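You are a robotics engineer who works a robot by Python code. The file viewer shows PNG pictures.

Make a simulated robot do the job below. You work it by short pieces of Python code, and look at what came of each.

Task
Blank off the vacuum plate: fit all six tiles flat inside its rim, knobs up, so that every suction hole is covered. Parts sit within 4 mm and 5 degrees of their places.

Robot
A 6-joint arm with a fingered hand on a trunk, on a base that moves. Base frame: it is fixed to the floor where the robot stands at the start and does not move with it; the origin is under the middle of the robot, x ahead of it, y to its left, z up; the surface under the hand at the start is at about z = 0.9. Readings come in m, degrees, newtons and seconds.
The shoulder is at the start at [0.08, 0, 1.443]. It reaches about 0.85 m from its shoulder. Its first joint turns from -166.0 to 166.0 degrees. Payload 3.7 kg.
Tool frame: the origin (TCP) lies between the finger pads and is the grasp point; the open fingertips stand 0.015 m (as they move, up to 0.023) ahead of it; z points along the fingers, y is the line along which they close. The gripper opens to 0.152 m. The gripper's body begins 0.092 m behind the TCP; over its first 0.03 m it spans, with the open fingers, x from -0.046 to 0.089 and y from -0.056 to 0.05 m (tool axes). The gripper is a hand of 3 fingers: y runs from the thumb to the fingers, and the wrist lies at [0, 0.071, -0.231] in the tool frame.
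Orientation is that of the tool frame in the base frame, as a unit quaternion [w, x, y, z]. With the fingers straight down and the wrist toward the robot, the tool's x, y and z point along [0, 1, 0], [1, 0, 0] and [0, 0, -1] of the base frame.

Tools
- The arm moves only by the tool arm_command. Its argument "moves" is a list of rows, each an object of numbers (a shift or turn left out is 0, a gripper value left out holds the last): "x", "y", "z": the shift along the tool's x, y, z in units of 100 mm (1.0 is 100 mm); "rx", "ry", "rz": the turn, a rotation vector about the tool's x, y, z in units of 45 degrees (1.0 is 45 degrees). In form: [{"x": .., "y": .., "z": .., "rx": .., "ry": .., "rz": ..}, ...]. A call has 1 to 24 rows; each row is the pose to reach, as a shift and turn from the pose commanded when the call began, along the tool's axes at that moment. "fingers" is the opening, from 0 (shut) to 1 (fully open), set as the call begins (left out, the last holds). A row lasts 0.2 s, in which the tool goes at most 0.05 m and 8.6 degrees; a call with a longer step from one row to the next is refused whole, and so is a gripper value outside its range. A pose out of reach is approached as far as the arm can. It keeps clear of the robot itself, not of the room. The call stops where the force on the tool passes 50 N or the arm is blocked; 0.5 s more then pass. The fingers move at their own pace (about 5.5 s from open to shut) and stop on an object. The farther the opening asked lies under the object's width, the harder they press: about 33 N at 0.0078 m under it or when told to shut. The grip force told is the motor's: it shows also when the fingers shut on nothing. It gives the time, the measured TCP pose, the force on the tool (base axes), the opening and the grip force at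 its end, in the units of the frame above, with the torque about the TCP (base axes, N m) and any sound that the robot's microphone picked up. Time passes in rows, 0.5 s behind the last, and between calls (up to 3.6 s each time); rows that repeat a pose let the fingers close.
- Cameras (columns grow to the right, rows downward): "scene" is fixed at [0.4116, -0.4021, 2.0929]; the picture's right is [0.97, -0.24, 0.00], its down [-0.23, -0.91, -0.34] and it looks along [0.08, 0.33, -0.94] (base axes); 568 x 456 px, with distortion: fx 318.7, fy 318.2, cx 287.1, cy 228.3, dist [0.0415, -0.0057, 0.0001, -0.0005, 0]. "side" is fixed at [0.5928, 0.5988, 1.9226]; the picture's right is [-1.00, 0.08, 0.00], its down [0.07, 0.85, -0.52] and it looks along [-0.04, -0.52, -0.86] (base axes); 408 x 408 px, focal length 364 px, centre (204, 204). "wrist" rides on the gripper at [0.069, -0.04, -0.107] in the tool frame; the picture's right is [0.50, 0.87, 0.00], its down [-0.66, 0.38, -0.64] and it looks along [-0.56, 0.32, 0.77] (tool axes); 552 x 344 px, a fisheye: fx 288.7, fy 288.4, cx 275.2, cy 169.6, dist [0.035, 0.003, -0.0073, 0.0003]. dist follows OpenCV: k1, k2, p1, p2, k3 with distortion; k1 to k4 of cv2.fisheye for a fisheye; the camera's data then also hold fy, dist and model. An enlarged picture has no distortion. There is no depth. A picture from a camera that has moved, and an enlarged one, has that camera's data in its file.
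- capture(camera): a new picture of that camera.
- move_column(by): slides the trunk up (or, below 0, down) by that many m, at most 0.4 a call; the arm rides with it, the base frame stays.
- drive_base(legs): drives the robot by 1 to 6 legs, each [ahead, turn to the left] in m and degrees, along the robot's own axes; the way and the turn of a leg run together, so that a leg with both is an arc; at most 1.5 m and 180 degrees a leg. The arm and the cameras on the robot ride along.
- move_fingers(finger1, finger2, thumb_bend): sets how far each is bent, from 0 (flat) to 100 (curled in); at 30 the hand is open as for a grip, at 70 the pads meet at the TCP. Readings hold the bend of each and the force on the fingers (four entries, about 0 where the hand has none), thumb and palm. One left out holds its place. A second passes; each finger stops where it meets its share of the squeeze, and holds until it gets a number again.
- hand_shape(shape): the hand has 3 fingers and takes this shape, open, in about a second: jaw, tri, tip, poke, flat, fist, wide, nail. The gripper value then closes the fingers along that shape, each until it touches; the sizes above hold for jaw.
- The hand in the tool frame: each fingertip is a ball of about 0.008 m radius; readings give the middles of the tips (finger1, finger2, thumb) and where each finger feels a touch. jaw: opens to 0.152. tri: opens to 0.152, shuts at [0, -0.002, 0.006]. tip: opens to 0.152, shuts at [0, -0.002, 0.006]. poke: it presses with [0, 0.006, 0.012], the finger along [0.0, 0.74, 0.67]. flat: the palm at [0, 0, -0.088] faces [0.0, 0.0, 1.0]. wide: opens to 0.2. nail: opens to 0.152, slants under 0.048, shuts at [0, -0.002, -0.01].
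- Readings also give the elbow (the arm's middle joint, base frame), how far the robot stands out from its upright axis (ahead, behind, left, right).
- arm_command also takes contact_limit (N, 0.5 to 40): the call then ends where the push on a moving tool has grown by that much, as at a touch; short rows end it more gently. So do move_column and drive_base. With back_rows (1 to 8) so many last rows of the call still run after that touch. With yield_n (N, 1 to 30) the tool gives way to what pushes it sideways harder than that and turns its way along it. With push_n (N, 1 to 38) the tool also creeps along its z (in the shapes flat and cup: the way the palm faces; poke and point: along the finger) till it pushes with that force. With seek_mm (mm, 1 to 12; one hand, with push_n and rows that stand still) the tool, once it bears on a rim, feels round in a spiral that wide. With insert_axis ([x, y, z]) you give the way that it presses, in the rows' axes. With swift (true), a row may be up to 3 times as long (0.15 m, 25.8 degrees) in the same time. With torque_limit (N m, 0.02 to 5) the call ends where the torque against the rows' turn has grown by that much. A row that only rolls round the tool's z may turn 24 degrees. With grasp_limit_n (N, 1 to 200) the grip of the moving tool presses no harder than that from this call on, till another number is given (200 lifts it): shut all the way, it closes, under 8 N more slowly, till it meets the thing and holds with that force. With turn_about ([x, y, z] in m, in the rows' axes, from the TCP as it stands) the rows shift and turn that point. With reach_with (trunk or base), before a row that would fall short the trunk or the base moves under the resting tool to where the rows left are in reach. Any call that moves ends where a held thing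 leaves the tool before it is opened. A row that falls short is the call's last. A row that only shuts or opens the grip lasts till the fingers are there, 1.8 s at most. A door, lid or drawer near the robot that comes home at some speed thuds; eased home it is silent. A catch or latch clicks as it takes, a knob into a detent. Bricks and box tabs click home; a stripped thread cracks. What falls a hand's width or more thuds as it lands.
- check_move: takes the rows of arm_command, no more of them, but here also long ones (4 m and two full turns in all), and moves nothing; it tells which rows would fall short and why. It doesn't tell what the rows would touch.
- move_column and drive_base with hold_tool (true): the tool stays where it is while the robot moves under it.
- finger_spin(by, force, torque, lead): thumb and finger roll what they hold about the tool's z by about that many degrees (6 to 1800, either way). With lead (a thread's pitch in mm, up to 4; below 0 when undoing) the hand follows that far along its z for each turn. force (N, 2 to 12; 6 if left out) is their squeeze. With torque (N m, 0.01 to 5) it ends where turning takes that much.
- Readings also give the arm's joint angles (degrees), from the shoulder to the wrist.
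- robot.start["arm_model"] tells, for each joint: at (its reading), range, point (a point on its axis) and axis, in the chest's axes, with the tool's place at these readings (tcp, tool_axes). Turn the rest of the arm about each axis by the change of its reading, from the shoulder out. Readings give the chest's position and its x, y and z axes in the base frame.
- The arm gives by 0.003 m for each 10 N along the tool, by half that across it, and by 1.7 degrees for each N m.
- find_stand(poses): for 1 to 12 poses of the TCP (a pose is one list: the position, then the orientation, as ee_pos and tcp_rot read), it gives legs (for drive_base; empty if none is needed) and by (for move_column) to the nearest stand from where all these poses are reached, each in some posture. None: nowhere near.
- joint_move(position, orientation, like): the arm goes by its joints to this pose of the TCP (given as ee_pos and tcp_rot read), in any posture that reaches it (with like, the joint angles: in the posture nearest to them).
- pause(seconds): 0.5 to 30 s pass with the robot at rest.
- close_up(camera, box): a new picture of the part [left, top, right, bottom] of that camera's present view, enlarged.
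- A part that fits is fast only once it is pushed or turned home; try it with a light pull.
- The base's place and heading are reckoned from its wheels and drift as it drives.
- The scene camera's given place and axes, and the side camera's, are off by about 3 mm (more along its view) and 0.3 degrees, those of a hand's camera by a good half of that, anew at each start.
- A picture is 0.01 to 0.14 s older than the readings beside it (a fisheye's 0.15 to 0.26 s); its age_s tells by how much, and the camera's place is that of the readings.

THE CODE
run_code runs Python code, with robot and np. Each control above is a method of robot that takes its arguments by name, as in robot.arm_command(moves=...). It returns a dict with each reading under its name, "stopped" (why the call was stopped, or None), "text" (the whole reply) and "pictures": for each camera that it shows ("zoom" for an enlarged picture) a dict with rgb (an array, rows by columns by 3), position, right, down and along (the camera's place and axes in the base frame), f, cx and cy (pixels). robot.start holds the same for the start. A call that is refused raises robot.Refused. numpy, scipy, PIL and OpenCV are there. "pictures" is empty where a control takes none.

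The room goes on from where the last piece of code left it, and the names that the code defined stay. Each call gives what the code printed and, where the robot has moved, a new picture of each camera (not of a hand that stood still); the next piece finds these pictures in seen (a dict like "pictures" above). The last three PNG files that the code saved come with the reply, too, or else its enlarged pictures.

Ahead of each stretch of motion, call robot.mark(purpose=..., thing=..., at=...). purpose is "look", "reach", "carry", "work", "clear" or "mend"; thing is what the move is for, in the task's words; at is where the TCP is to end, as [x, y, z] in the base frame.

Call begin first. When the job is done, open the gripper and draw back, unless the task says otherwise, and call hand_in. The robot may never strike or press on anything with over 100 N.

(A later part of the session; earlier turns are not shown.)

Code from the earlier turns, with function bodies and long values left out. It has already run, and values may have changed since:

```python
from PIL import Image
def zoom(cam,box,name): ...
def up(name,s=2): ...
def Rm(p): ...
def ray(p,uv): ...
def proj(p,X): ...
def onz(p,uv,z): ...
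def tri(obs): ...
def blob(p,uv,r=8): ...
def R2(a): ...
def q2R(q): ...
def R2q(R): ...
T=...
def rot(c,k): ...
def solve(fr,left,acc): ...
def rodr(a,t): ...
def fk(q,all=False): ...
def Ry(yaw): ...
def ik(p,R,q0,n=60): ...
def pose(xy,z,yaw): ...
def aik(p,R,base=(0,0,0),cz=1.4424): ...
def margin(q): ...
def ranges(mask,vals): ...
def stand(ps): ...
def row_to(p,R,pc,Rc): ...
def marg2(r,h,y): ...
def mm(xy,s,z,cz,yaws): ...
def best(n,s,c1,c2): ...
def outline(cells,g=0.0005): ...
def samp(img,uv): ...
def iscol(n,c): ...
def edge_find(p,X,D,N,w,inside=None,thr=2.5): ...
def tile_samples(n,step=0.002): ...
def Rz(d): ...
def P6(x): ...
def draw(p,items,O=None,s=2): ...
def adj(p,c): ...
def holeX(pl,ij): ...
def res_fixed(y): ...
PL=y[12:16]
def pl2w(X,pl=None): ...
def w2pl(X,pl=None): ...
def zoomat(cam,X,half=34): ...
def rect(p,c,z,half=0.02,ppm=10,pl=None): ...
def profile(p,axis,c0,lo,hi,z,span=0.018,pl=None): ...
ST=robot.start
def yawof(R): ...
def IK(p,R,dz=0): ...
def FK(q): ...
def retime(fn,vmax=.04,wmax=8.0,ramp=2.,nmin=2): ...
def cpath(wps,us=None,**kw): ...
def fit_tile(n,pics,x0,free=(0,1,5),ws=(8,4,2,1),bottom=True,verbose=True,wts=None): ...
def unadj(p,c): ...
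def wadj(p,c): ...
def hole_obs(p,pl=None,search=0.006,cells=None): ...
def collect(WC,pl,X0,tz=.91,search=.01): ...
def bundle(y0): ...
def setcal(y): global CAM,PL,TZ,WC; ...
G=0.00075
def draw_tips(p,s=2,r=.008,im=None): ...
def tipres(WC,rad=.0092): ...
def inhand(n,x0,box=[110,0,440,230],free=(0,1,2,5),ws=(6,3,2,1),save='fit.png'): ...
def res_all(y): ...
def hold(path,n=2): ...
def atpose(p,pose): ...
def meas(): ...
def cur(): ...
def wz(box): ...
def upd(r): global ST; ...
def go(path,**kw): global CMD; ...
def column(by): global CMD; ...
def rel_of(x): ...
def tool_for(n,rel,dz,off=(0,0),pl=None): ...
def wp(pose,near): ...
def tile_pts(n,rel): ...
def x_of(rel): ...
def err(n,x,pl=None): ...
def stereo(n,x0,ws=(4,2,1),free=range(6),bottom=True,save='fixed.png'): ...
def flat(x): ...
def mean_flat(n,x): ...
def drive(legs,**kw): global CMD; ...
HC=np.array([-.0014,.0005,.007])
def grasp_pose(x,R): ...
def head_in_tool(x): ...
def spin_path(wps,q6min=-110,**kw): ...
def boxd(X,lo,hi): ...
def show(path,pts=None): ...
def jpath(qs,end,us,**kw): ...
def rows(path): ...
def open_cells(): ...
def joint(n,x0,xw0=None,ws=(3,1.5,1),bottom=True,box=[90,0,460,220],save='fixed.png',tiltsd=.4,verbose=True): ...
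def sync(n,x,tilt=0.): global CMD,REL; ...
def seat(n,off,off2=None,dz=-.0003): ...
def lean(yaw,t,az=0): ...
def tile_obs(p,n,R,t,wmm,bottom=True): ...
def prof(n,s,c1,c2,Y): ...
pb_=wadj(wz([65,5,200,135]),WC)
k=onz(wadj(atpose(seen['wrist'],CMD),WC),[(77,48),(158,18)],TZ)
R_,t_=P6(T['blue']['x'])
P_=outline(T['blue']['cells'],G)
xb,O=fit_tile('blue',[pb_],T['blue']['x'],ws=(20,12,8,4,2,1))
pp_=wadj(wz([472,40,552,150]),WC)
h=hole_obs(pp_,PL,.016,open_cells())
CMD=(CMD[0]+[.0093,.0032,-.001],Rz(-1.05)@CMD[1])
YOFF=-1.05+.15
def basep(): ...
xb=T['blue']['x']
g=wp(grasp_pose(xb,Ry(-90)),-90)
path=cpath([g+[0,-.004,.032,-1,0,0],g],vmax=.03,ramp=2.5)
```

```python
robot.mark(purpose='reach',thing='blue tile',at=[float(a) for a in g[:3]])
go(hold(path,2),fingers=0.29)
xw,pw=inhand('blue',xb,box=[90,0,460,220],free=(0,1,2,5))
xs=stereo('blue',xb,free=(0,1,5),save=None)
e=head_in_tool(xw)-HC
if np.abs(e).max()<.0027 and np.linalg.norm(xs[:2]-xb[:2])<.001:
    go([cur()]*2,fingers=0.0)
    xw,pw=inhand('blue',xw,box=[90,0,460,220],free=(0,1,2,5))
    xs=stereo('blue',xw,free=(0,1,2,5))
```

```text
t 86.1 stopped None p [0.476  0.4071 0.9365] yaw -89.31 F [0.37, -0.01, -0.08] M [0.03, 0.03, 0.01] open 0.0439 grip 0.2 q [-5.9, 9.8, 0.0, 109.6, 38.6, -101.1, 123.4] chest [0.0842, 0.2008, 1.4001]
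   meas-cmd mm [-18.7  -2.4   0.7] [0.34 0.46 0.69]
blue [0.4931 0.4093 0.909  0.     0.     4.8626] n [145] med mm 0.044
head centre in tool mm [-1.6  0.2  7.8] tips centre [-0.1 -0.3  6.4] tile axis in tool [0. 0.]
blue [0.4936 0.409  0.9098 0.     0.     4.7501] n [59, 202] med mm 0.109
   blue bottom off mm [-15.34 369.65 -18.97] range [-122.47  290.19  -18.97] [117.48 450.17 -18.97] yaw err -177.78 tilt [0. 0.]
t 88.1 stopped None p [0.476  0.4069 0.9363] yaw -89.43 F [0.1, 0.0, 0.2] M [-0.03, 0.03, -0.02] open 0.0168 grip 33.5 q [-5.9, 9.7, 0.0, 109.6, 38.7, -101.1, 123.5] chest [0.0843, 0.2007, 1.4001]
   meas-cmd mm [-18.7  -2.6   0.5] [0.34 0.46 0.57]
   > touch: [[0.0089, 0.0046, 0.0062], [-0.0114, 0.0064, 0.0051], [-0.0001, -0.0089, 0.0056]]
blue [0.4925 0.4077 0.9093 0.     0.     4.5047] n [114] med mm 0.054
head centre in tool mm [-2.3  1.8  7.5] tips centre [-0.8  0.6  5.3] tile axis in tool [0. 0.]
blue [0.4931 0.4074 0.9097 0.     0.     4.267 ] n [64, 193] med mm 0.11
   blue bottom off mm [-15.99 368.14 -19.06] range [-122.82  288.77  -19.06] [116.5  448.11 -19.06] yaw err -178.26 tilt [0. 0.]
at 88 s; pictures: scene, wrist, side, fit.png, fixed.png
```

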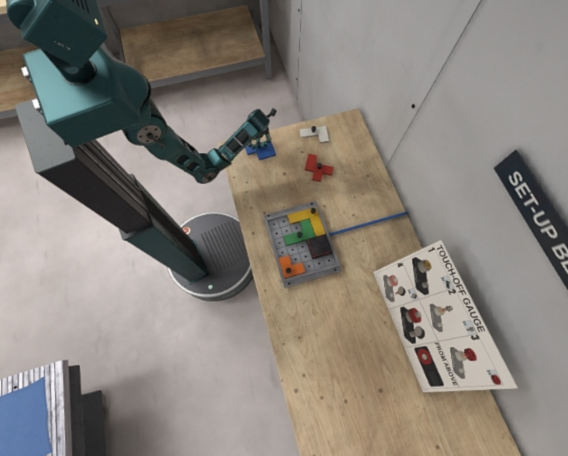

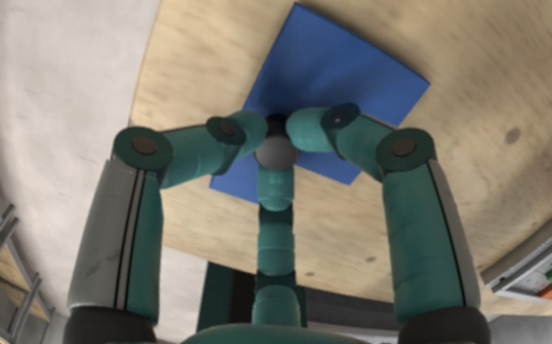

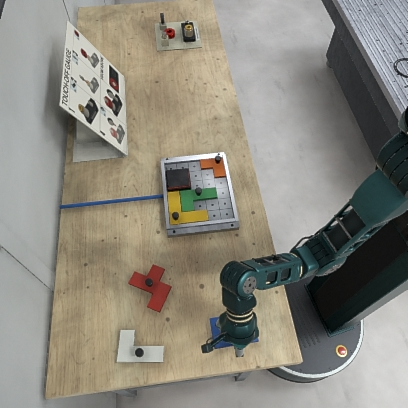

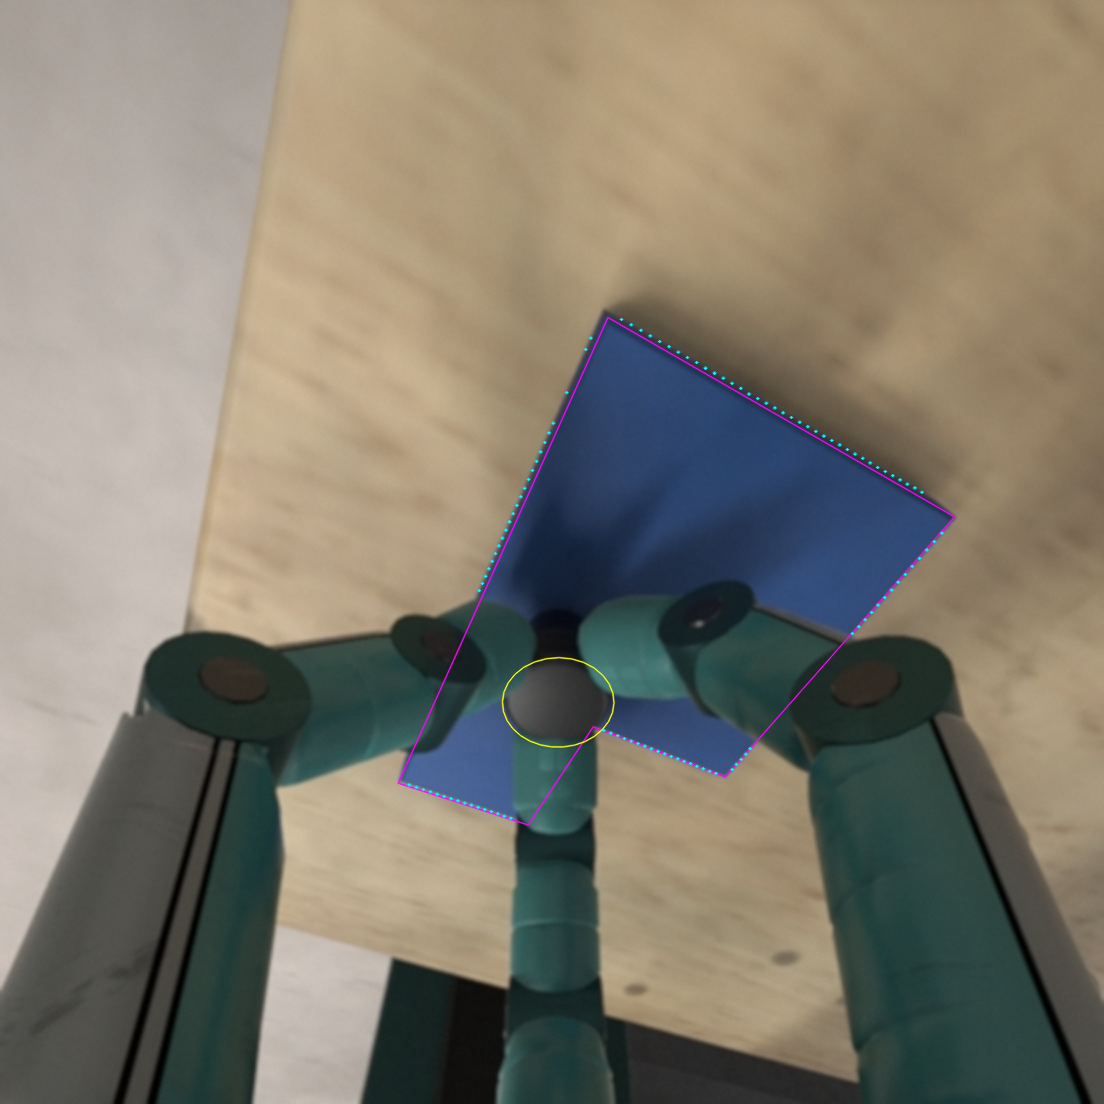

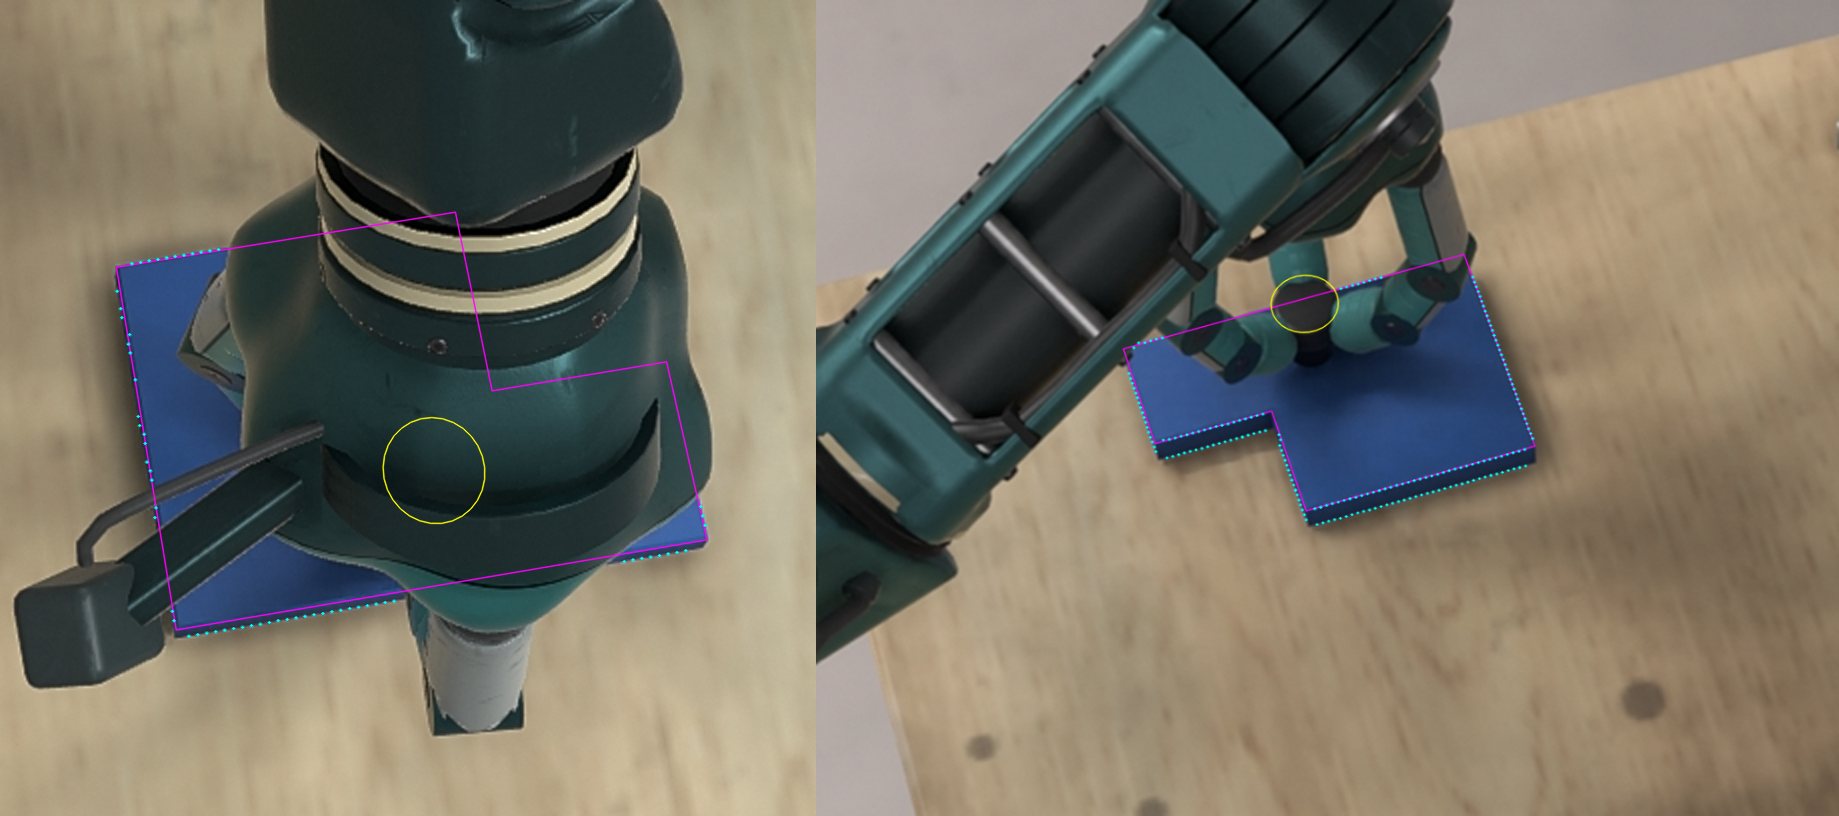

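```python
REL=rel_of(xs)
end=tool_for('blue',REL,.016,off=(-.8,.8))
qa=IK(CMD[0]+[.003,-.003,.035],CMD[1]); pe=tool_for('blue',REL,.055,off=(-2,8)); qb=IK(*pe); print(qa,qb)
path=jpath([qa,[14,16,0,115,0,-110,0],qb],end,[0,.1,.5,.9,1],wmax=13,vmax=.04,ramp=3); show(path,tile_pts('blue',REL)); print(len(path))
def knob_clear(path,n):
    P=tile_pts(n,REL); B=np.concatenate([np.linspace(a,b,12) for a,b in zip(P,np.roll(P,-1,0))])
    for m in T:
        if m==n: continue
        x=T[m].get('placed',T[m].get('x')); d=[]
        for a,b in path:
            X=B@b.T+a; d.append(np.hypot(np.maximum(0,np.linalg.norm(X[:,:2]-x[:2],axis=1)-.011),np.maximum(0,X[:,2]-x[2]-.025)).min())
        print(m,'min knob clearance',np.round(min(d),3),'row',np.argmin(d),np.round(d[-5:],3))
knob_clear(path,'blue')
print(robot.check_move(moves=rows(path[:24]))['text'])
```

```text
[  -5.537    12.2303    0.      114.252    39.5269 -106.8526  127.2621] [  37.3796   20.0244    0.      111.9643  -38.981  -109.2337 -133.3415]
[0.493 0.411 0.948] yaw -90 tilt 1 low 0.911 sign 0.628 wp 0.400 [  -6.   10.    0.  111.   39. -103.  125.]
[0.499 0.406 0.972] yaw -90 tilt 0 low 0.935 sign 0.628 wp 0.406 [  -5.   12.    0.  114.   39. -107.  127.]
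[0.53  0.385 0.977] yaw -85 tilt 8 low 0.932 sign 0.599 wp 0.381 [  -4.   13.    0.  115.   36. -108.  117.]
[0.561 0.363 0.982] yaw -80 tilt 17 low 0.930 sign 0.574 wp 0.352 [  -2.   14.    0.  115.   33. -109.  105.]
[0.59 0.34 0.99] yaw -73 tilt 26 low 0.932 sign 0.541 wp 0.327 [   0.   14.    0.  115.   29. -109.   92.]
[0.618 0.317 1.   ] yaw -64 tilt 35 low 0.940 sign 0.511 wp 0.305 [   2.   14.    0.  115.   24. -109.   78.]
[0.643 0.295 1.013] yaw -55 tilt 43 low 0.952 sign 0.487 wp 0.287 [   4.   15.    0.  115.   20. -110.   64.]
[0.662 0.275 1.025] yaw -44 tilt 50 low 0.969 sign 0.466 wp 0.266 [   7.   15.    0.  115.   15. -110.   49.]
[0.677 0.257 1.037] yaw -32 tilt 55 low 0.987 sign 0.443 wp 0.255 [   9.   15.    0.  115.   11. -110.   34.]
[0.687 0.241 1.046] yaw -19 tilt 59 low 0.998 sign 0.426 wp 0.245 [  11.   16.    0.  115.    6. -110.   20.]
[0.692 0.225 1.052] yaw -5 tilt 61 low 1.002 sign 0.414 wp 0.235 [  13.   16.    0.  115.    1. -110.    5.]
[0.694 0.208 1.055] yaw 9 tilt 61 low 1.005 sign 0.397 wp 0.227 [  16.   16.    0.  115.   -3. -110.  -11.]
[0.69  0.191 1.054] yaw 22 tilt 59 low 1.003 sign 0.383 wp 0.219 [  18.   17.    0.  115.   -8. -110.  -26.]
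[0.682 0.172 1.049] yaw 35 tilt 55 low 0.992 sign 0.370 wp 0.194 [  21.   17.    0.  115.  -12. -110.  -41.]
[0.668 0.151 1.041] yaw 47 tilt 49 low 0.980 sign 0.358 wp 0.167 [  23.   18.    0.  115.  -17. -110.  -56.]
[0.649 0.128 1.032] yaw 57 tilt 42 low 0.969 sign 0.346 wp 0.141 [  26.   18.    0.  114.  -21. -110.  -71.]
[0.624 0.102 1.023] yaw 67 tilt 33 low 0.962 sign 0.335 wp 0.118 [  28.   19.    0.  114.  -25. -110.  -86.]
[0.597 0.076 1.017] yaw 74 tilt 24 low 0.959 sign 0.325 wp 0.097 [  31.   19.    0.  114.  -29. -110. -100.]
[0.568 0.051 1.013] yaw 80 tilt 16 low 0.962 sign 0.319 wp 0.080 [  33.   19.    0.  114.  -33. -110. -113.]
[0.538 0.028 1.011] yaw 85 tilt 7 low 0.968 sign 0.318 wp 0.075 [  35.   20.    0.  113.  -36. -110. -124.]
[0.51  0.004 1.008] yaw 88 tilt 0 low 0.971 sign 0.321 wp 0.053 [  38.   20.    0.  112.  -39. -109. -133.]
[ 0.509 -0.002  0.983] yaw 89 tilt 1 low 0.946 sign 0.313 wp 0.042 [  38.   18.    0.  108.  -38. -104. -131.]
[ 0.512 -0.001  0.971] yaw 88 tilt 0 low 0.935 sign 0.309 wp 0.042 [  38.   17.    0.  106.  -37. -102. -129.]
23
white min knob clearance 0.102 row 5 [0.338 0.374 0.411 0.415 0.413]
red min knob clearance 0.061 row 7 [0.172 0.212 0.251 0.254 0.251]
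orange min knob clearance 0.13 row 21 [0.197 0.163 0.137 0.13  0.13 ]
yellow min knob clearance 0.032 row 17 [0.034 0.035 0.058 0.058 0.054]
green min knob clearance 0.01 row 22 [0.067 0.043 0.023 0.01  0.01 ]
every row is in reach
fingertips at the last pose, as now bent (base frame): [[0.487, 0.004, 0.965], [0.515, 0.005, 0.965], [0.5, -0.017, 0.965]]
at 88 s; pictures: scene, wrist, side
```

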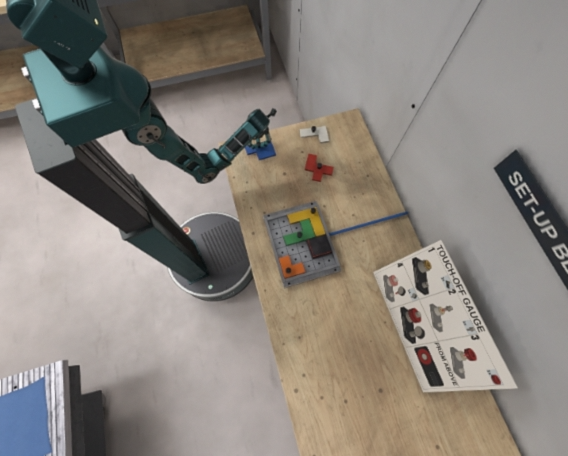

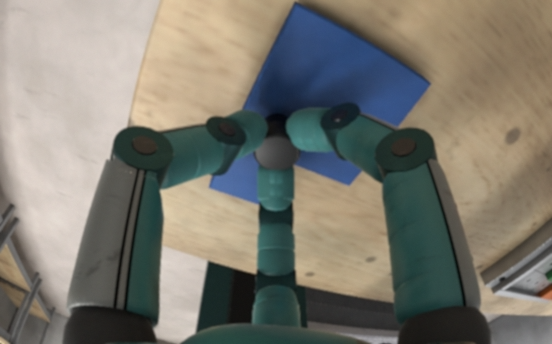

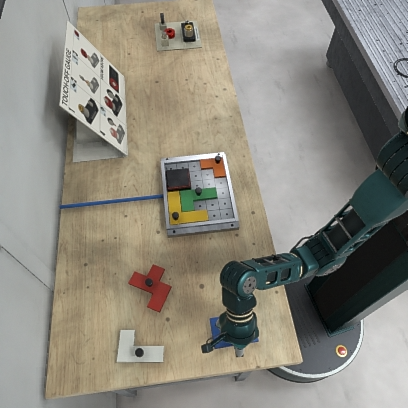

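```python
end=tool_for('blue',REL,.044,off=(-1.5,2))
qa=IK(CMD[0]+[.008,-.007,.04],CMD[1])
path=jpath([qa,[14,22,0,105,0,-109.5,0]],end,[0,.11,.55,1],wmax=12,vmax=.04,ramp=3); show(path,tile_pts('blue',REL)); print(len(path)); knob_clear(path,'blue')
ck=robot.check_move(moves=rows(path[:24]))['text']; print(ck)
if ck.startswith('every') and len(path)<=24:
    go(path,swift=True); upd(robot.pause(seconds=0.7))
    xf=stereo('blue',x_of(REL),ws=(8,4,2,1),save=None)
    xf=joint('blue',xf)
```

```text
[0.494 0.41  0.949] yaw -90 tilt 1 low 0.912 sign 0.627 wp 0.400 [  -6.   10.    0.  111.   39. -103.  125.]
[0.5   0.404 0.973] yaw -90 tilt 0 low 0.937 sign 0.625 wp 0.404 [  -5.   13.    0.  114.   40. -108.  127.]
[0.533 0.388 0.984] yaw -88 tilt 6 low 0.942 sign 0.600 wp 0.385 [  -3.   15.    0.  113.   38. -108.  121.]
[0.566 0.368 0.989] yaw -83 tilt 13 low 0.939 sign 0.575 wp 0.359 [  -1.   17.    0.  112.   35. -109.  110.]
[0.599 0.347 0.995] yaw -77 tilt 22 low 0.939 sign 0.548 wp 0.335 [   1.   18.    0.  111.   31. -109.   99.]
[0.63  0.325 1.002] yaw -70 tilt 30 low 0.943 sign 0.516 wp 0.312 [   2.   19.    0.  110.   27. -109.   85.]
[0.658 0.304 1.012] yaw -61 tilt 38 low 0.951 sign 0.490 wp 0.298 [   4.   20.    0.  109.   22. -109.   71.]
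[0.681 0.285 1.021] yaw -51 tilt 44 low 0.963 sign 0.470 wp 0.277 [   6.   20.    0.  108.   18. -109.   58.]
[0.699 0.267 1.03 ] yaw -40 tilt 50 low 0.976 sign 0.448 wp 0.264 [   8.   21.    0.  107.   13. -109.   44.]
[0.713 0.252 1.037] yaw -28 tilt 54 low 0.990 sign 0.429 wp 0.259 [  10.   21.    0.  106.    9. -109.   30.]
[0.721 0.237 1.041] yaw -15 tilt 57 low 0.994 sign 0.414 wp 0.248 [  12.   22.    0.  105.    5. -109.   16.]
[0.725 0.221 1.043] yaw -2 tilt 58 low 0.994 sign 0.402 wp 0.239 [  14.   22.    0.  105.    0. -110.    1.]
[0.722 0.204 1.042] yaw 11 tilt 57 low 0.994 sign 0.385 wp 0.229 [  16.   22.    0.  105.   -4. -109.  -13.]
[0.716 0.185 1.038] yaw 24 tilt 54 low 0.986 sign 0.369 wp 0.212 [  19.   22.    0.  105.   -8. -109.  -27.]
[0.704 0.165 1.031] yaw 35 tilt 50 low 0.974 sign 0.355 wp 0.182 [  21.   22.    0.  105.  -12. -109.  -42.]
[0.687 0.143 1.023] yaw 47 tilt 45 low 0.963 sign 0.342 wp 0.153 [  24.   22.    0.  106.  -17. -109.  -56.]
[0.664 0.118 1.015] yaw 57 tilt 38 low 0.953 sign 0.328 wp 0.125 [  26.   22.    0.  106.  -21. -109.  -71.]
[0.637 0.092 1.007] yaw 65 tilt 31 low 0.947 sign 0.317 wp 0.101 [  29.   21.    0.  107.  -25. -108.  -85.]
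[0.608 0.067 1.001] yaw 73 tilt 23 low 0.945 sign 0.308 wp 0.080 [  31.   21.    0.  107.  -29. -108.  -98.]
[0.577 0.043 0.998] yaw 79 tilt 15 low 0.948 sign 0.303 wp 0.062 [  34.   21.    0.  108.  -32. -108. -110.]
[0.545 0.021 0.997] yaw 84 tilt 8 low 0.953 sign 0.305 wp 0.060 [  36.   20.    0.  109.  -35. -107. -121.]
[0.523 0.007 0.998] yaw 87 tilt 3 low 0.959 sign 0.311 wp 0.051 [  37.   20.    0.  110.  -37. -107. -129.]
[0.512 0.    0.999] yaw 88 tilt 0 low 0.963 sign 0.315 wp 0.045 [  38.   19.    0.  110.  -38. -107. -132.]
23
white min knob clearance 0.091 row 5 [0.31  0.34  0.375 0.4   0.413]
red min knob clearance 0.047 row 8 [0.136 0.169 0.209 0.237 0.252]
orange min knob clearance 0.132 row 22 [0.234 0.192 0.158 0.139 0.132]
yellow min knob clearance 0.013 row 18 [0.013 0.021 0.02  0.042 0.055]
green min knob clearance 0.014 row 22 [0.094 0.059 0.032 0.019 0.014]
every row is in reach
fingertips at the last pose, as now bent (base frame): [[0.487, 0.005, 0.993], [0.515, 0.006, 0.993], [0.499, -0.016, 0.993]]
t 93.2 stopped None p [ 0.5001 -0.0015  0.9978] yaw 89.2 F [0.7, 0.4, -1.8] M [-0.01, -0.02, -0.01] open 0.0173 grip 33.4 q [38.1, 19.7, 0.0, 109.7, -38.2, -107.2, -132.2] chest [0.0843, 0.2006, 1.4001]
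   meas-cmd mm [-11.6  -1.5  -1.1] [0.23 0.34 0.93]
   > touch: [[0.0081, 0.0064, 0.0062], [-0.0104, 0.0058, 0.006], [0.0004, -0.009, 0.0047]]
t 93.9 stopped None p [ 0.5005 -0.0012  0.9977] yaw 89.08 F [-0.04, -0.02, -1.09] M [-0.01, 0.0, -0.03] open 0.0172 grip 32.9 q [38.0, 19.7, 0.0, 109.6, -38.2, -107.2, -132.1] chest [0.0843, 0.2006, 1.4001]
   meas-cmd mm [-11.2  -1.2  -1.2] [0.12 0.34 0.82]
   > touch: [[0.0079, 0.0063, 0.0064], [-0.0116, 0.006, 0.0063], [0.0001, -0.0083, 0.005]]
blue [   0.513     0.0016    0.972     0.355     0.5275 -177.2792] n [186, 104] med mm 0.124
   blue bottom off mm [-2.01  1.63 43.22] range [-2.13  1.41 42.5 ] [-1.87  1.8  44.07] yaw err 0.19 tilt [0.35 0.53]
 hand camera alone:   blue bottom off mm [-2.02  1.4  42.21] range [-2.06  1.34 41.75] [-1.97  1.47 42.72] yaw err -0.06 tilt [0.4  0.21]
 all: [   0.5129    0.0015    0.9718    0.3684    0.5068 -177.3455] n [183, 118, 110] holes [3, 6, 0, 0] cam [-0.66 -0.2  -0.65  0.13  0.24 -0.2 ] med 0.089
   blue bottom off mm [-2.08  1.54 43.07] range [-2.16  1.39 42.35] [-1.99  1.65 43.9 ] yaw err 0.12 tilt [0.37 0.51]
at 94 s; pictures: scene, wrist, side, fixed.png
```

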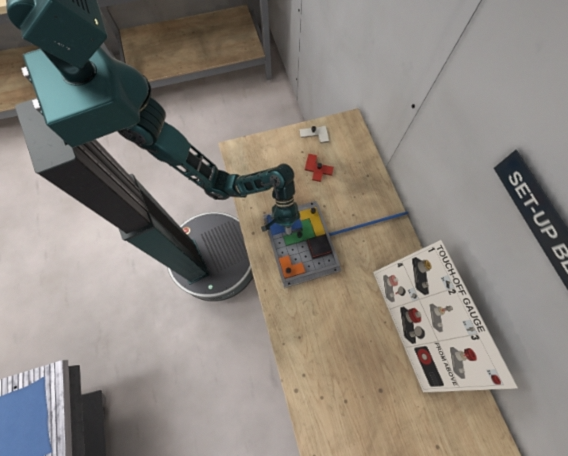

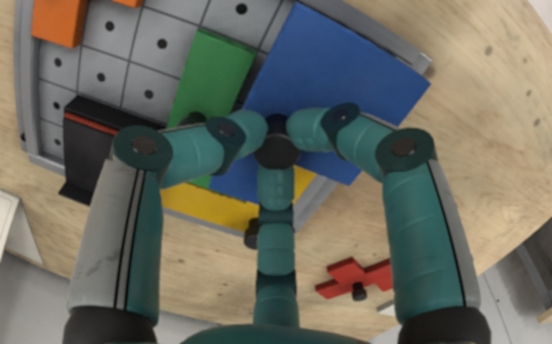

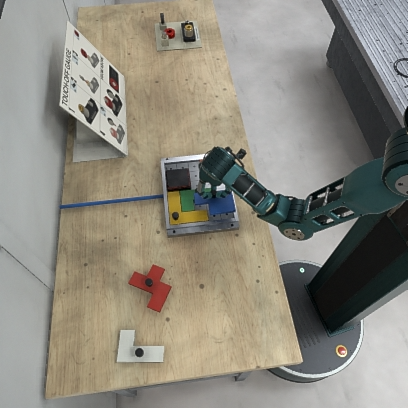

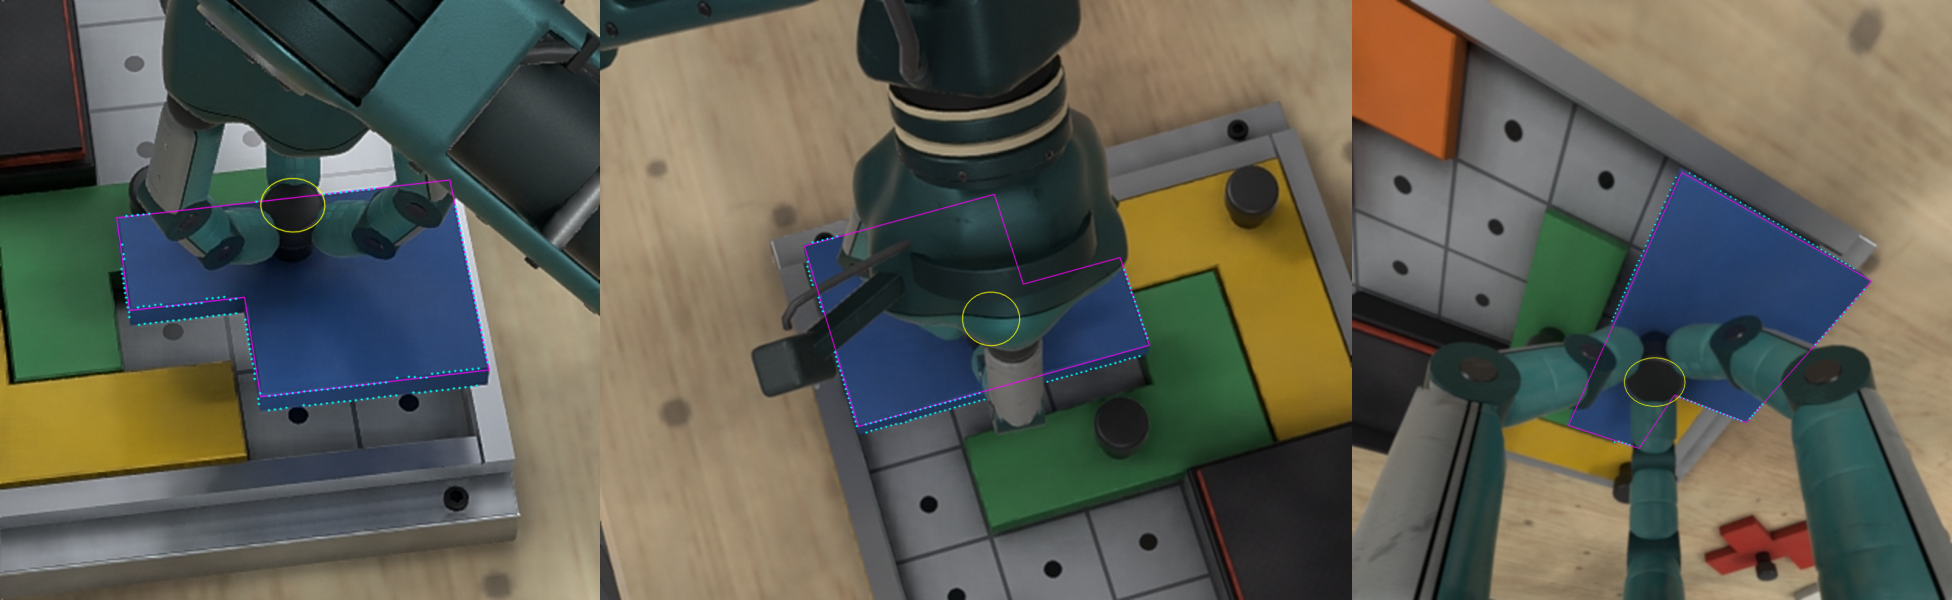

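```python
stereo('yellow',flat(T['yellow']['placed']),ws=(2,1),free=(0,1,2,5),bottom=False,save=None)
sync('blue',xf,.8)
robot.mark(purpose='carry',thing='blue tile',at=[float(a) for a in tool_for('blue',REL,0)[0]])
go(hold(cpath([wp(tool_for('blue',REL,.0138,off=(-.5,.5)),88)],vmax=.012),4))
xf=joint('blue',x_of(REL))
```

```text
yellow [0.6335 0.0459 0.9297 0.     0.     2.4589] n [224, 149] med mm 0.119
   yellow bottom off mm [0.41 0.57 0.87] range [0.33 0.5  0.87] [0.48 0.66 0.87] yaw err -0.07 tilt [0. 0.]
t 96.0 stopped None p [ 0.5004 -0.002   0.969 ] yaw 88.97 F [0.05, 0.34, -1.11] M [-0.02, -0.02, -0.01] open 0.0173 grip 33.6 q [38.2, 17.1, 0.0, 106.4, -37.0, -102.2, -128.2] chest [0.0843, 0.2007, 1.4001]
   meas-cmd mm [-12.1  -0.7   0.3] [0.4  0.18 0.83]
   > touch: [[0.0086, 0.0063, 0.0062], [-0.0111, 0.0057, 0.0061], [0.0002, -0.0086, 0.0046]]
 hand camera alone:   blue bottom off mm [-1.24  0.47 13.  ] range [-1.3   0.38 12.87] [-1.17  0.58 13.15] yaw err -0.10 tilt [0.08 0.08]
 all: [   0.5134    0.0007    0.9423    0.1956    0.2508 -177.3574] n [177, 88, 115] holes [2, 5, 0, 0] cam [-1.46 -0.03 -0.01  0.27  0.23 -0.07] med 0.079
   blue bottom off mm [-1.59  0.63 13.52] range [-1.67  0.5  13.16] [-1.52  0.74 13.94] yaw err 0.11 tilt [0.2  0.25]
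at 96 s; pictures: scene, wrist, side, fixed.png
```

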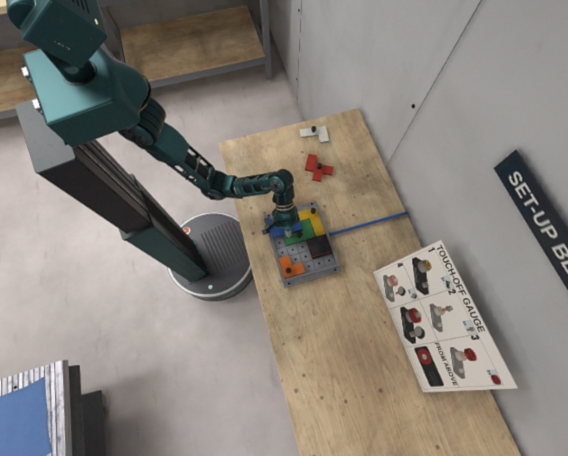

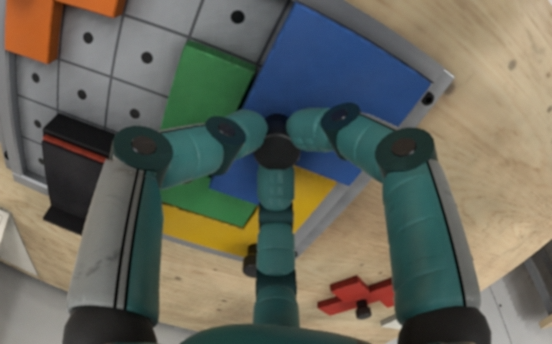

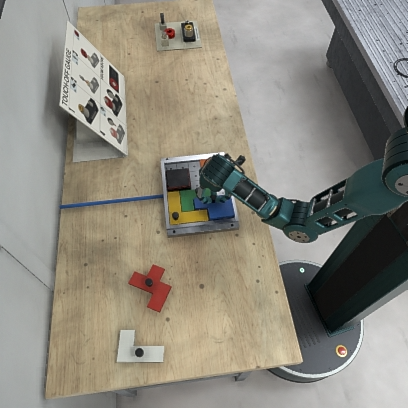

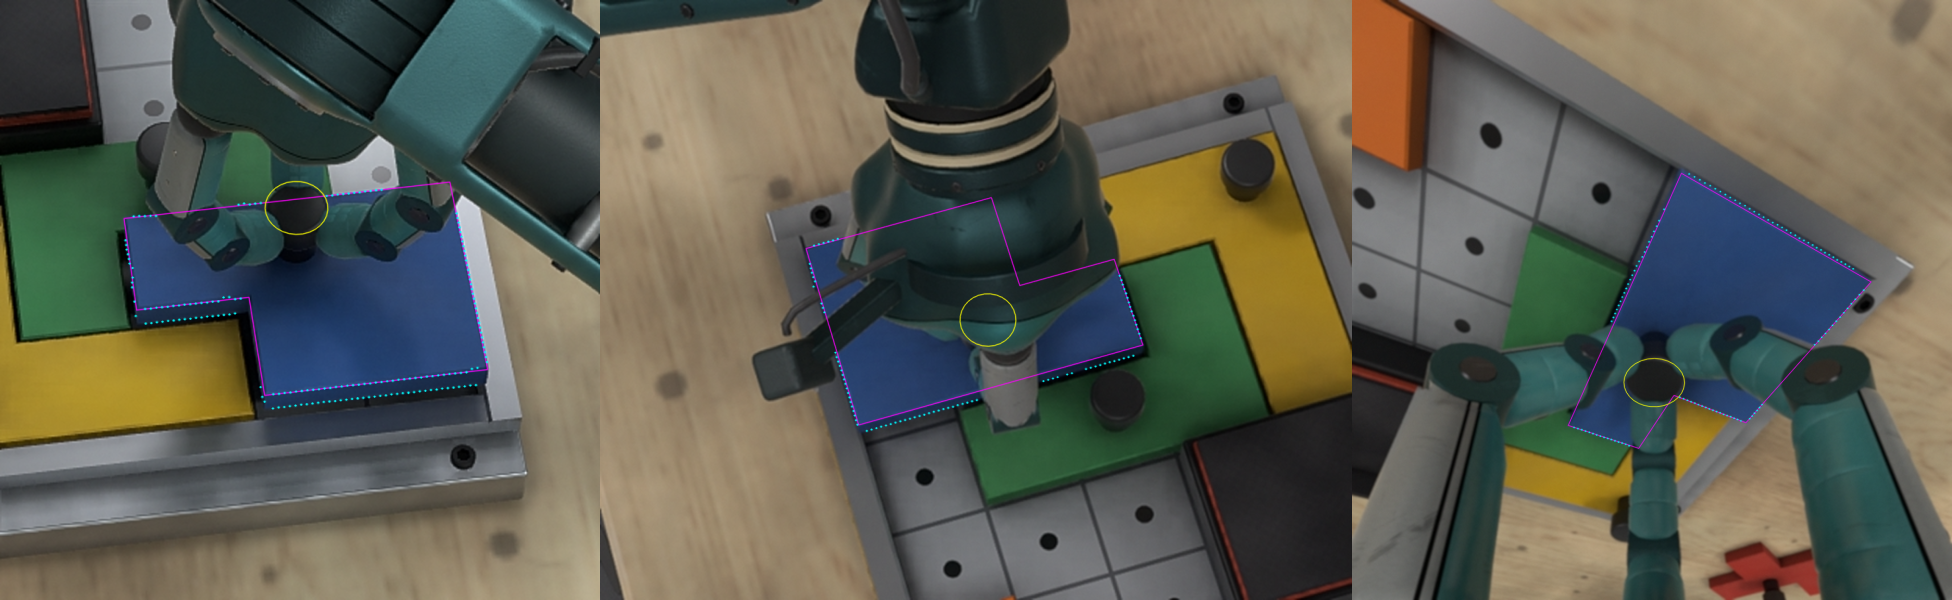

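```python
sync('blue',xf,.4)
r=seat('blue',(-.1,.4),(-.1,.5),dz=-.0008)
xf=stereo('blue',x_of(REL),ws=(2,1),free=(0,1,2,5),bottom=False)
xw,pw=inhand('blue',x_of(REL),box=[90,0,460,220],free=(0,1,2,5),ws=(2,1))
```

```text
t 98.3 stopped None p [ 0.5023 -0.0017  0.9552] yaw 88.97 F [0.22, 0.75, 2.99] M [-0.02, -0.02, -0.01] open 0.0174 grip 33.0 q [38.1, 16.5, 0.0, 104.4, -36.8, -100.0, -126.5] chest [0.0843, 0.2017, 1.399]
   meas-cmd mm [-10.6  -0.4   1.1] [0.36 0.16 0.94]
   > touch: [[0.0072, 0.0065, 0.0056], [-0.0112, 0.0064, 0.0048], [-0.0001, -0.0089, 0.0051]]
blue [   0.5147    0.0004    0.9294   -0.       -0.     -177.332 ] n [114, 88] med mm 0.071
   blue bottom off mm [-0.29  0.29  0.57] range [-0.38  0.14  0.57] [-0.19  0.42  0.57] yaw err 0.14 tilt [-0. -0.]
blue [   0.5137   -0.0006    0.9296   -0.       -0.     -177.6615] n [117] med mm 0.08
head centre in tool mm [-0.8  0.8  5.5] tips centre [-0.8  0.6  5.3] tile axis in tool [-0.52 -0.36]
at 98 s; pictures: scene, wrist, side, fixed.png, fit.png
```

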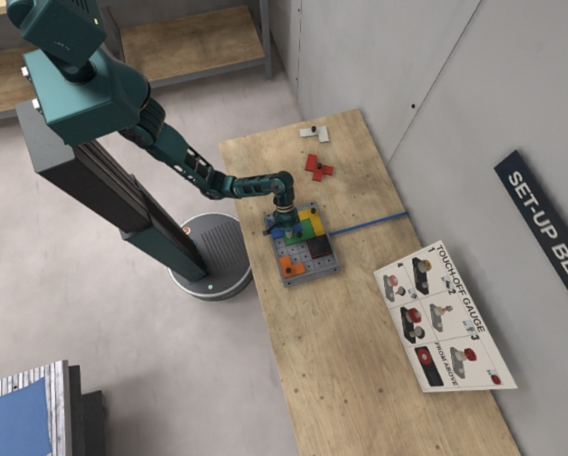

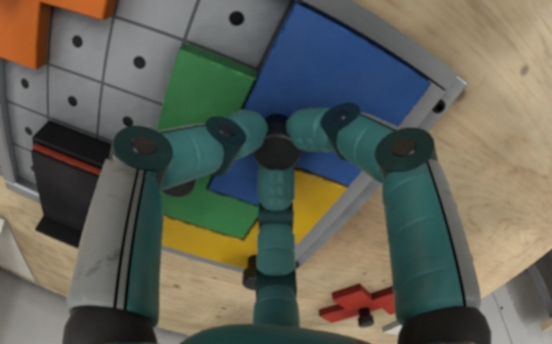

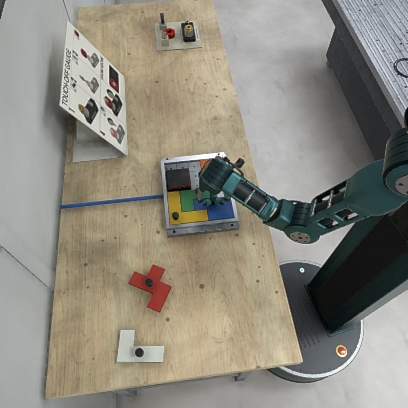

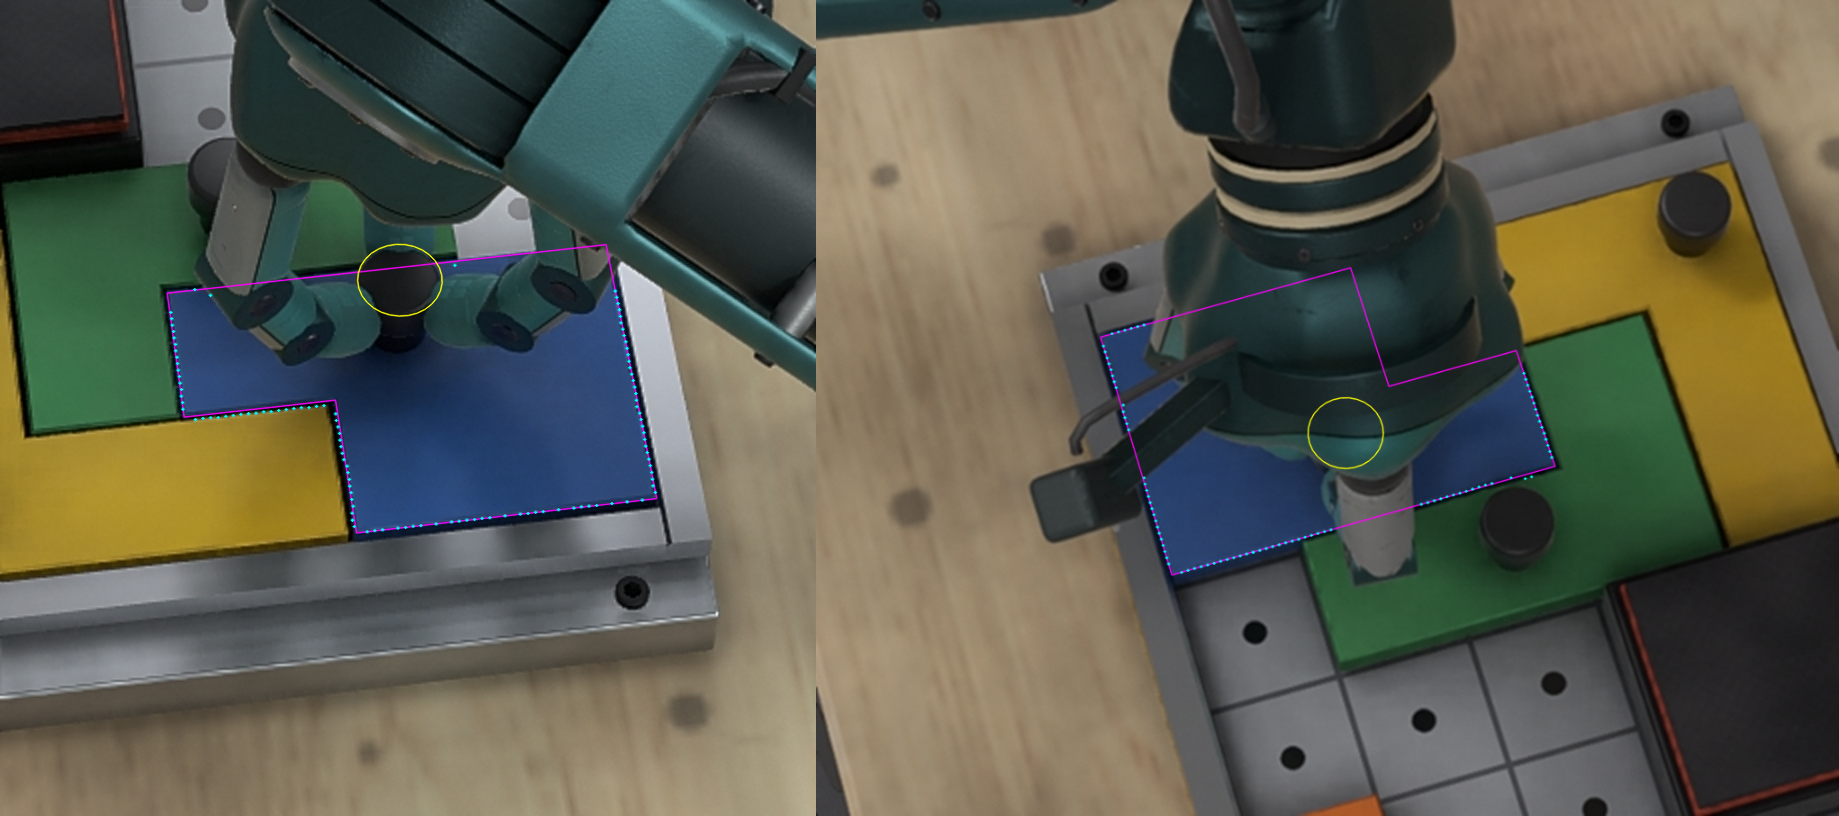

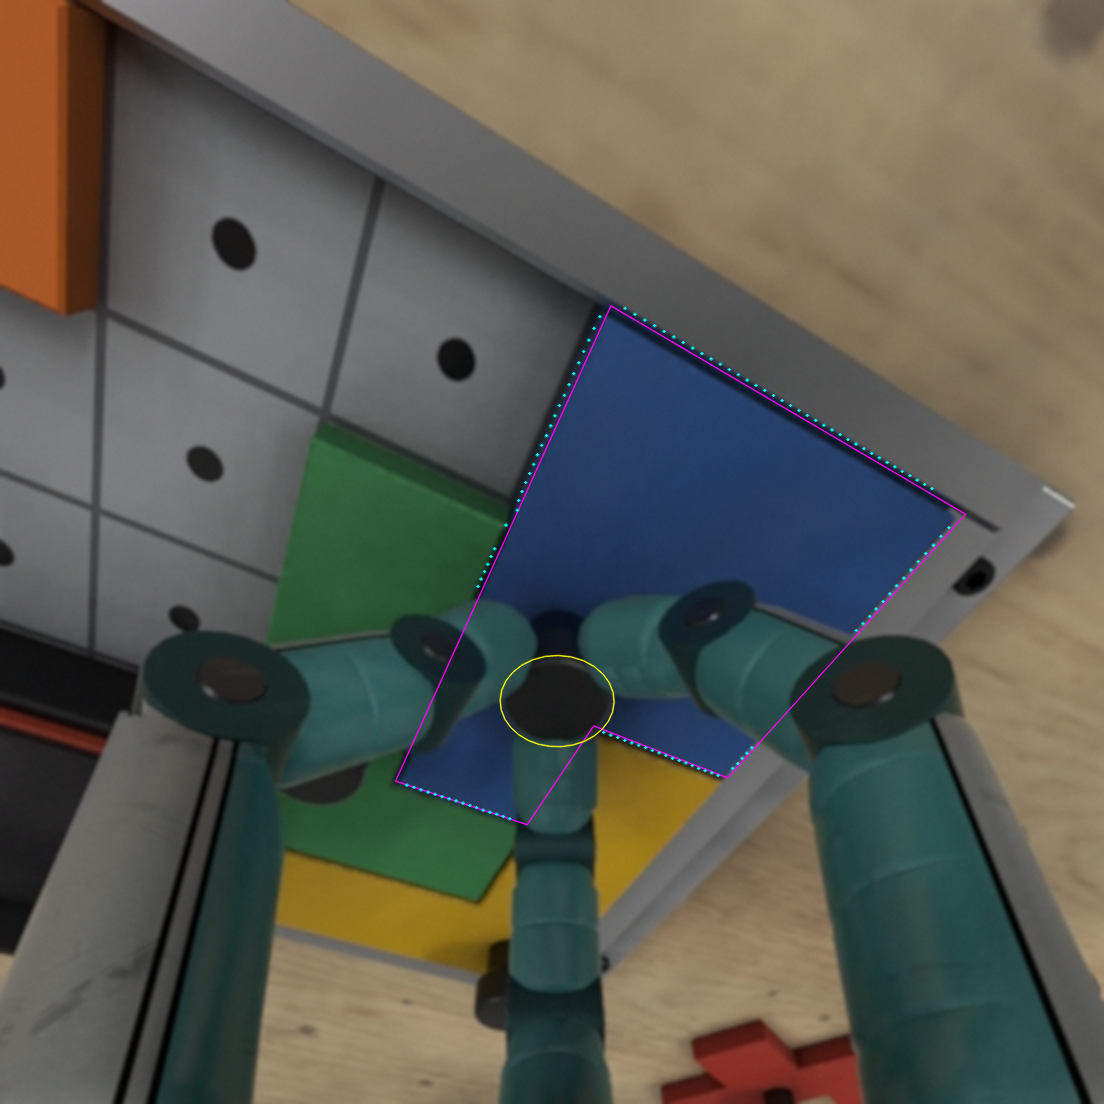

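```python
T['blue']['placed']=xf
xr=T['red']['x']=stereo('red',T['red']['x'],free=(0,1,5),save=None)
for yaw in [84,88,92,96]:
    print(yaw,*[IK(np.r_[xr[:2],z],Ry(yaw)).round(0) for z in (.936,.98)],*[IK(np.r_[T['red']['goal'],z],Ry(yaw+29.5)).round(0) for z in (.955,1.0)])
g=wp(grasp_pose(xr,Ry(92)),92); c=wp(cur(),88)
path=cpath([c+[.001,.001,.032,0,0,0],np.r_[.61,.13,1.005,93,0,0],g+[-.004,-.004,.032,0,0,0],g],vmax=.035,ramp=2.5); show(path)
print(robot.check_move(moves=rows(path))['text'])
```

```text
red [  0.7179   0.2439   0.9098   0.       0.     -26.9494] n [215, 253] med mm 0.114
   red bottom off mm [212.23 317.14 -18.97] range [181.94 282.95 -18.97] [250.42 346.25 -18.97] yaw err -29.48 tilt [0. 0.]
84 [  4.  55.   0.  27. -38. -94. -74.] [   4.   53.    0.   43.  -40. -104.  -82.] [  51.   20.    0.   99.  -18.  -83. -155.] [  51.   23.    0.  104.  -18.  -91. -157.]
88 [  4.  53.   0.  33. -39. -94. -79.] [   4.   51.    0.   46.  -40. -103.  -86.] [  51.   20.    0.   99.  -15.  -82. -159.] [  51.   23.    0.  105.  -15.  -90. -161.]
92 [  4.  51.   0.  38. -40. -93. -83.] [   4.   50.    0.   49.  -41. -102.  -90.] [  52.   19.    0.  100.  -13.  -81. -163.] [  52.   23.    0.  105.  -12.  -90. -165.]
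96 [  4.  49.   0.  42. -40. -92. -88.] [   4.   48.    0.   52.  -41. -100.  -94.] [  53.   19.    0.  100.  -10.  -80. -167.] [  53.   23.    0.  105.  -10.  -89. -168.]
[ 0.513 -0.001  0.968] yaw 88 tilt 1 low 0.949 sign 0.331 wp 0.060 [  38.   17.    0.  106.  -37. -102. -128.]
[0.518 0.005 0.991] yaw 88 tilt 1 low 0.972 sign 0.336 wp 0.066 [  37.   19.    0.  109.  -38. -106. -130.]
[0.537 0.033 0.997] yaw 90 tilt 0 low 0.979 sign 0.338 wp 0.069 [  32.   21.    0.  108.  -40. -108. -128.]
[0.557 0.06  1.001] yaw 91 tilt 0 low 0.983 sign 0.343 wp 0.082 [  27.   23.    0.  106.  -41. -110. -126.]
[0.577 0.087 1.003] yaw 92 tilt 0 low 0.985 sign 0.349 wp 0.103 [  23.   25.    0.  103.  -42. -111. -123.]
[0.597 0.114 1.005] yaw 93 tilt 0 low 0.987 sign 0.357 wp 0.126 [  19.   27.    0.   99.  -43. -112. -120.]
[0.619 0.14  1.005] yaw 93 tilt 0 low 0.987 sign 0.367 wp 0.148 [  15.   30.    0.   93.  -44. -112. -116.]
[0.641 0.165 1.001] yaw 93 tilt 0 low 0.983 sign 0.377 wp 0.167 [  12.   33.    0.   86.  -44. -111. -111.]
[0.664 0.19  0.995] yaw 93 tilt 0 low 0.977 sign 0.388 wp 0.188 [   9.   37.    0.   78.  -43. -110. -106.]
[0.687 0.213 0.987] yaw 92 tilt 0 low 0.969 sign 0.401 wp 0.209 [   7.   41.    0.   67.  -42. -107.  -99.]
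[0.709 0.236 0.974] yaw 92 tilt 0 low 0.956 sign 0.414 wp 0.230 [   5.   47.    0.   54.  -41. -102.  -92.]
[0.716 0.243 0.949] yaw 92 tilt 0 low 0.931 sign 0.416 wp 0.234 [  4.  49.   0.  44. -40. -97. -86.]
[0.717 0.243 0.936] yaw 92 tilt 0 low 0.918 sign 0.415 wp 0.234 [  4.  50.   0.  39. -40. -94. -84.]
every row is in reach
fingertips at the last pose, as now bent (base frame): [[0.689, 0.251, 0.931], [0.717, 0.254, 0.931], [0.703, 0.231, 0.931]]
at 98 s; pictures: scene, wrist, side, 309_zoom.png, 310_zoom.png
```

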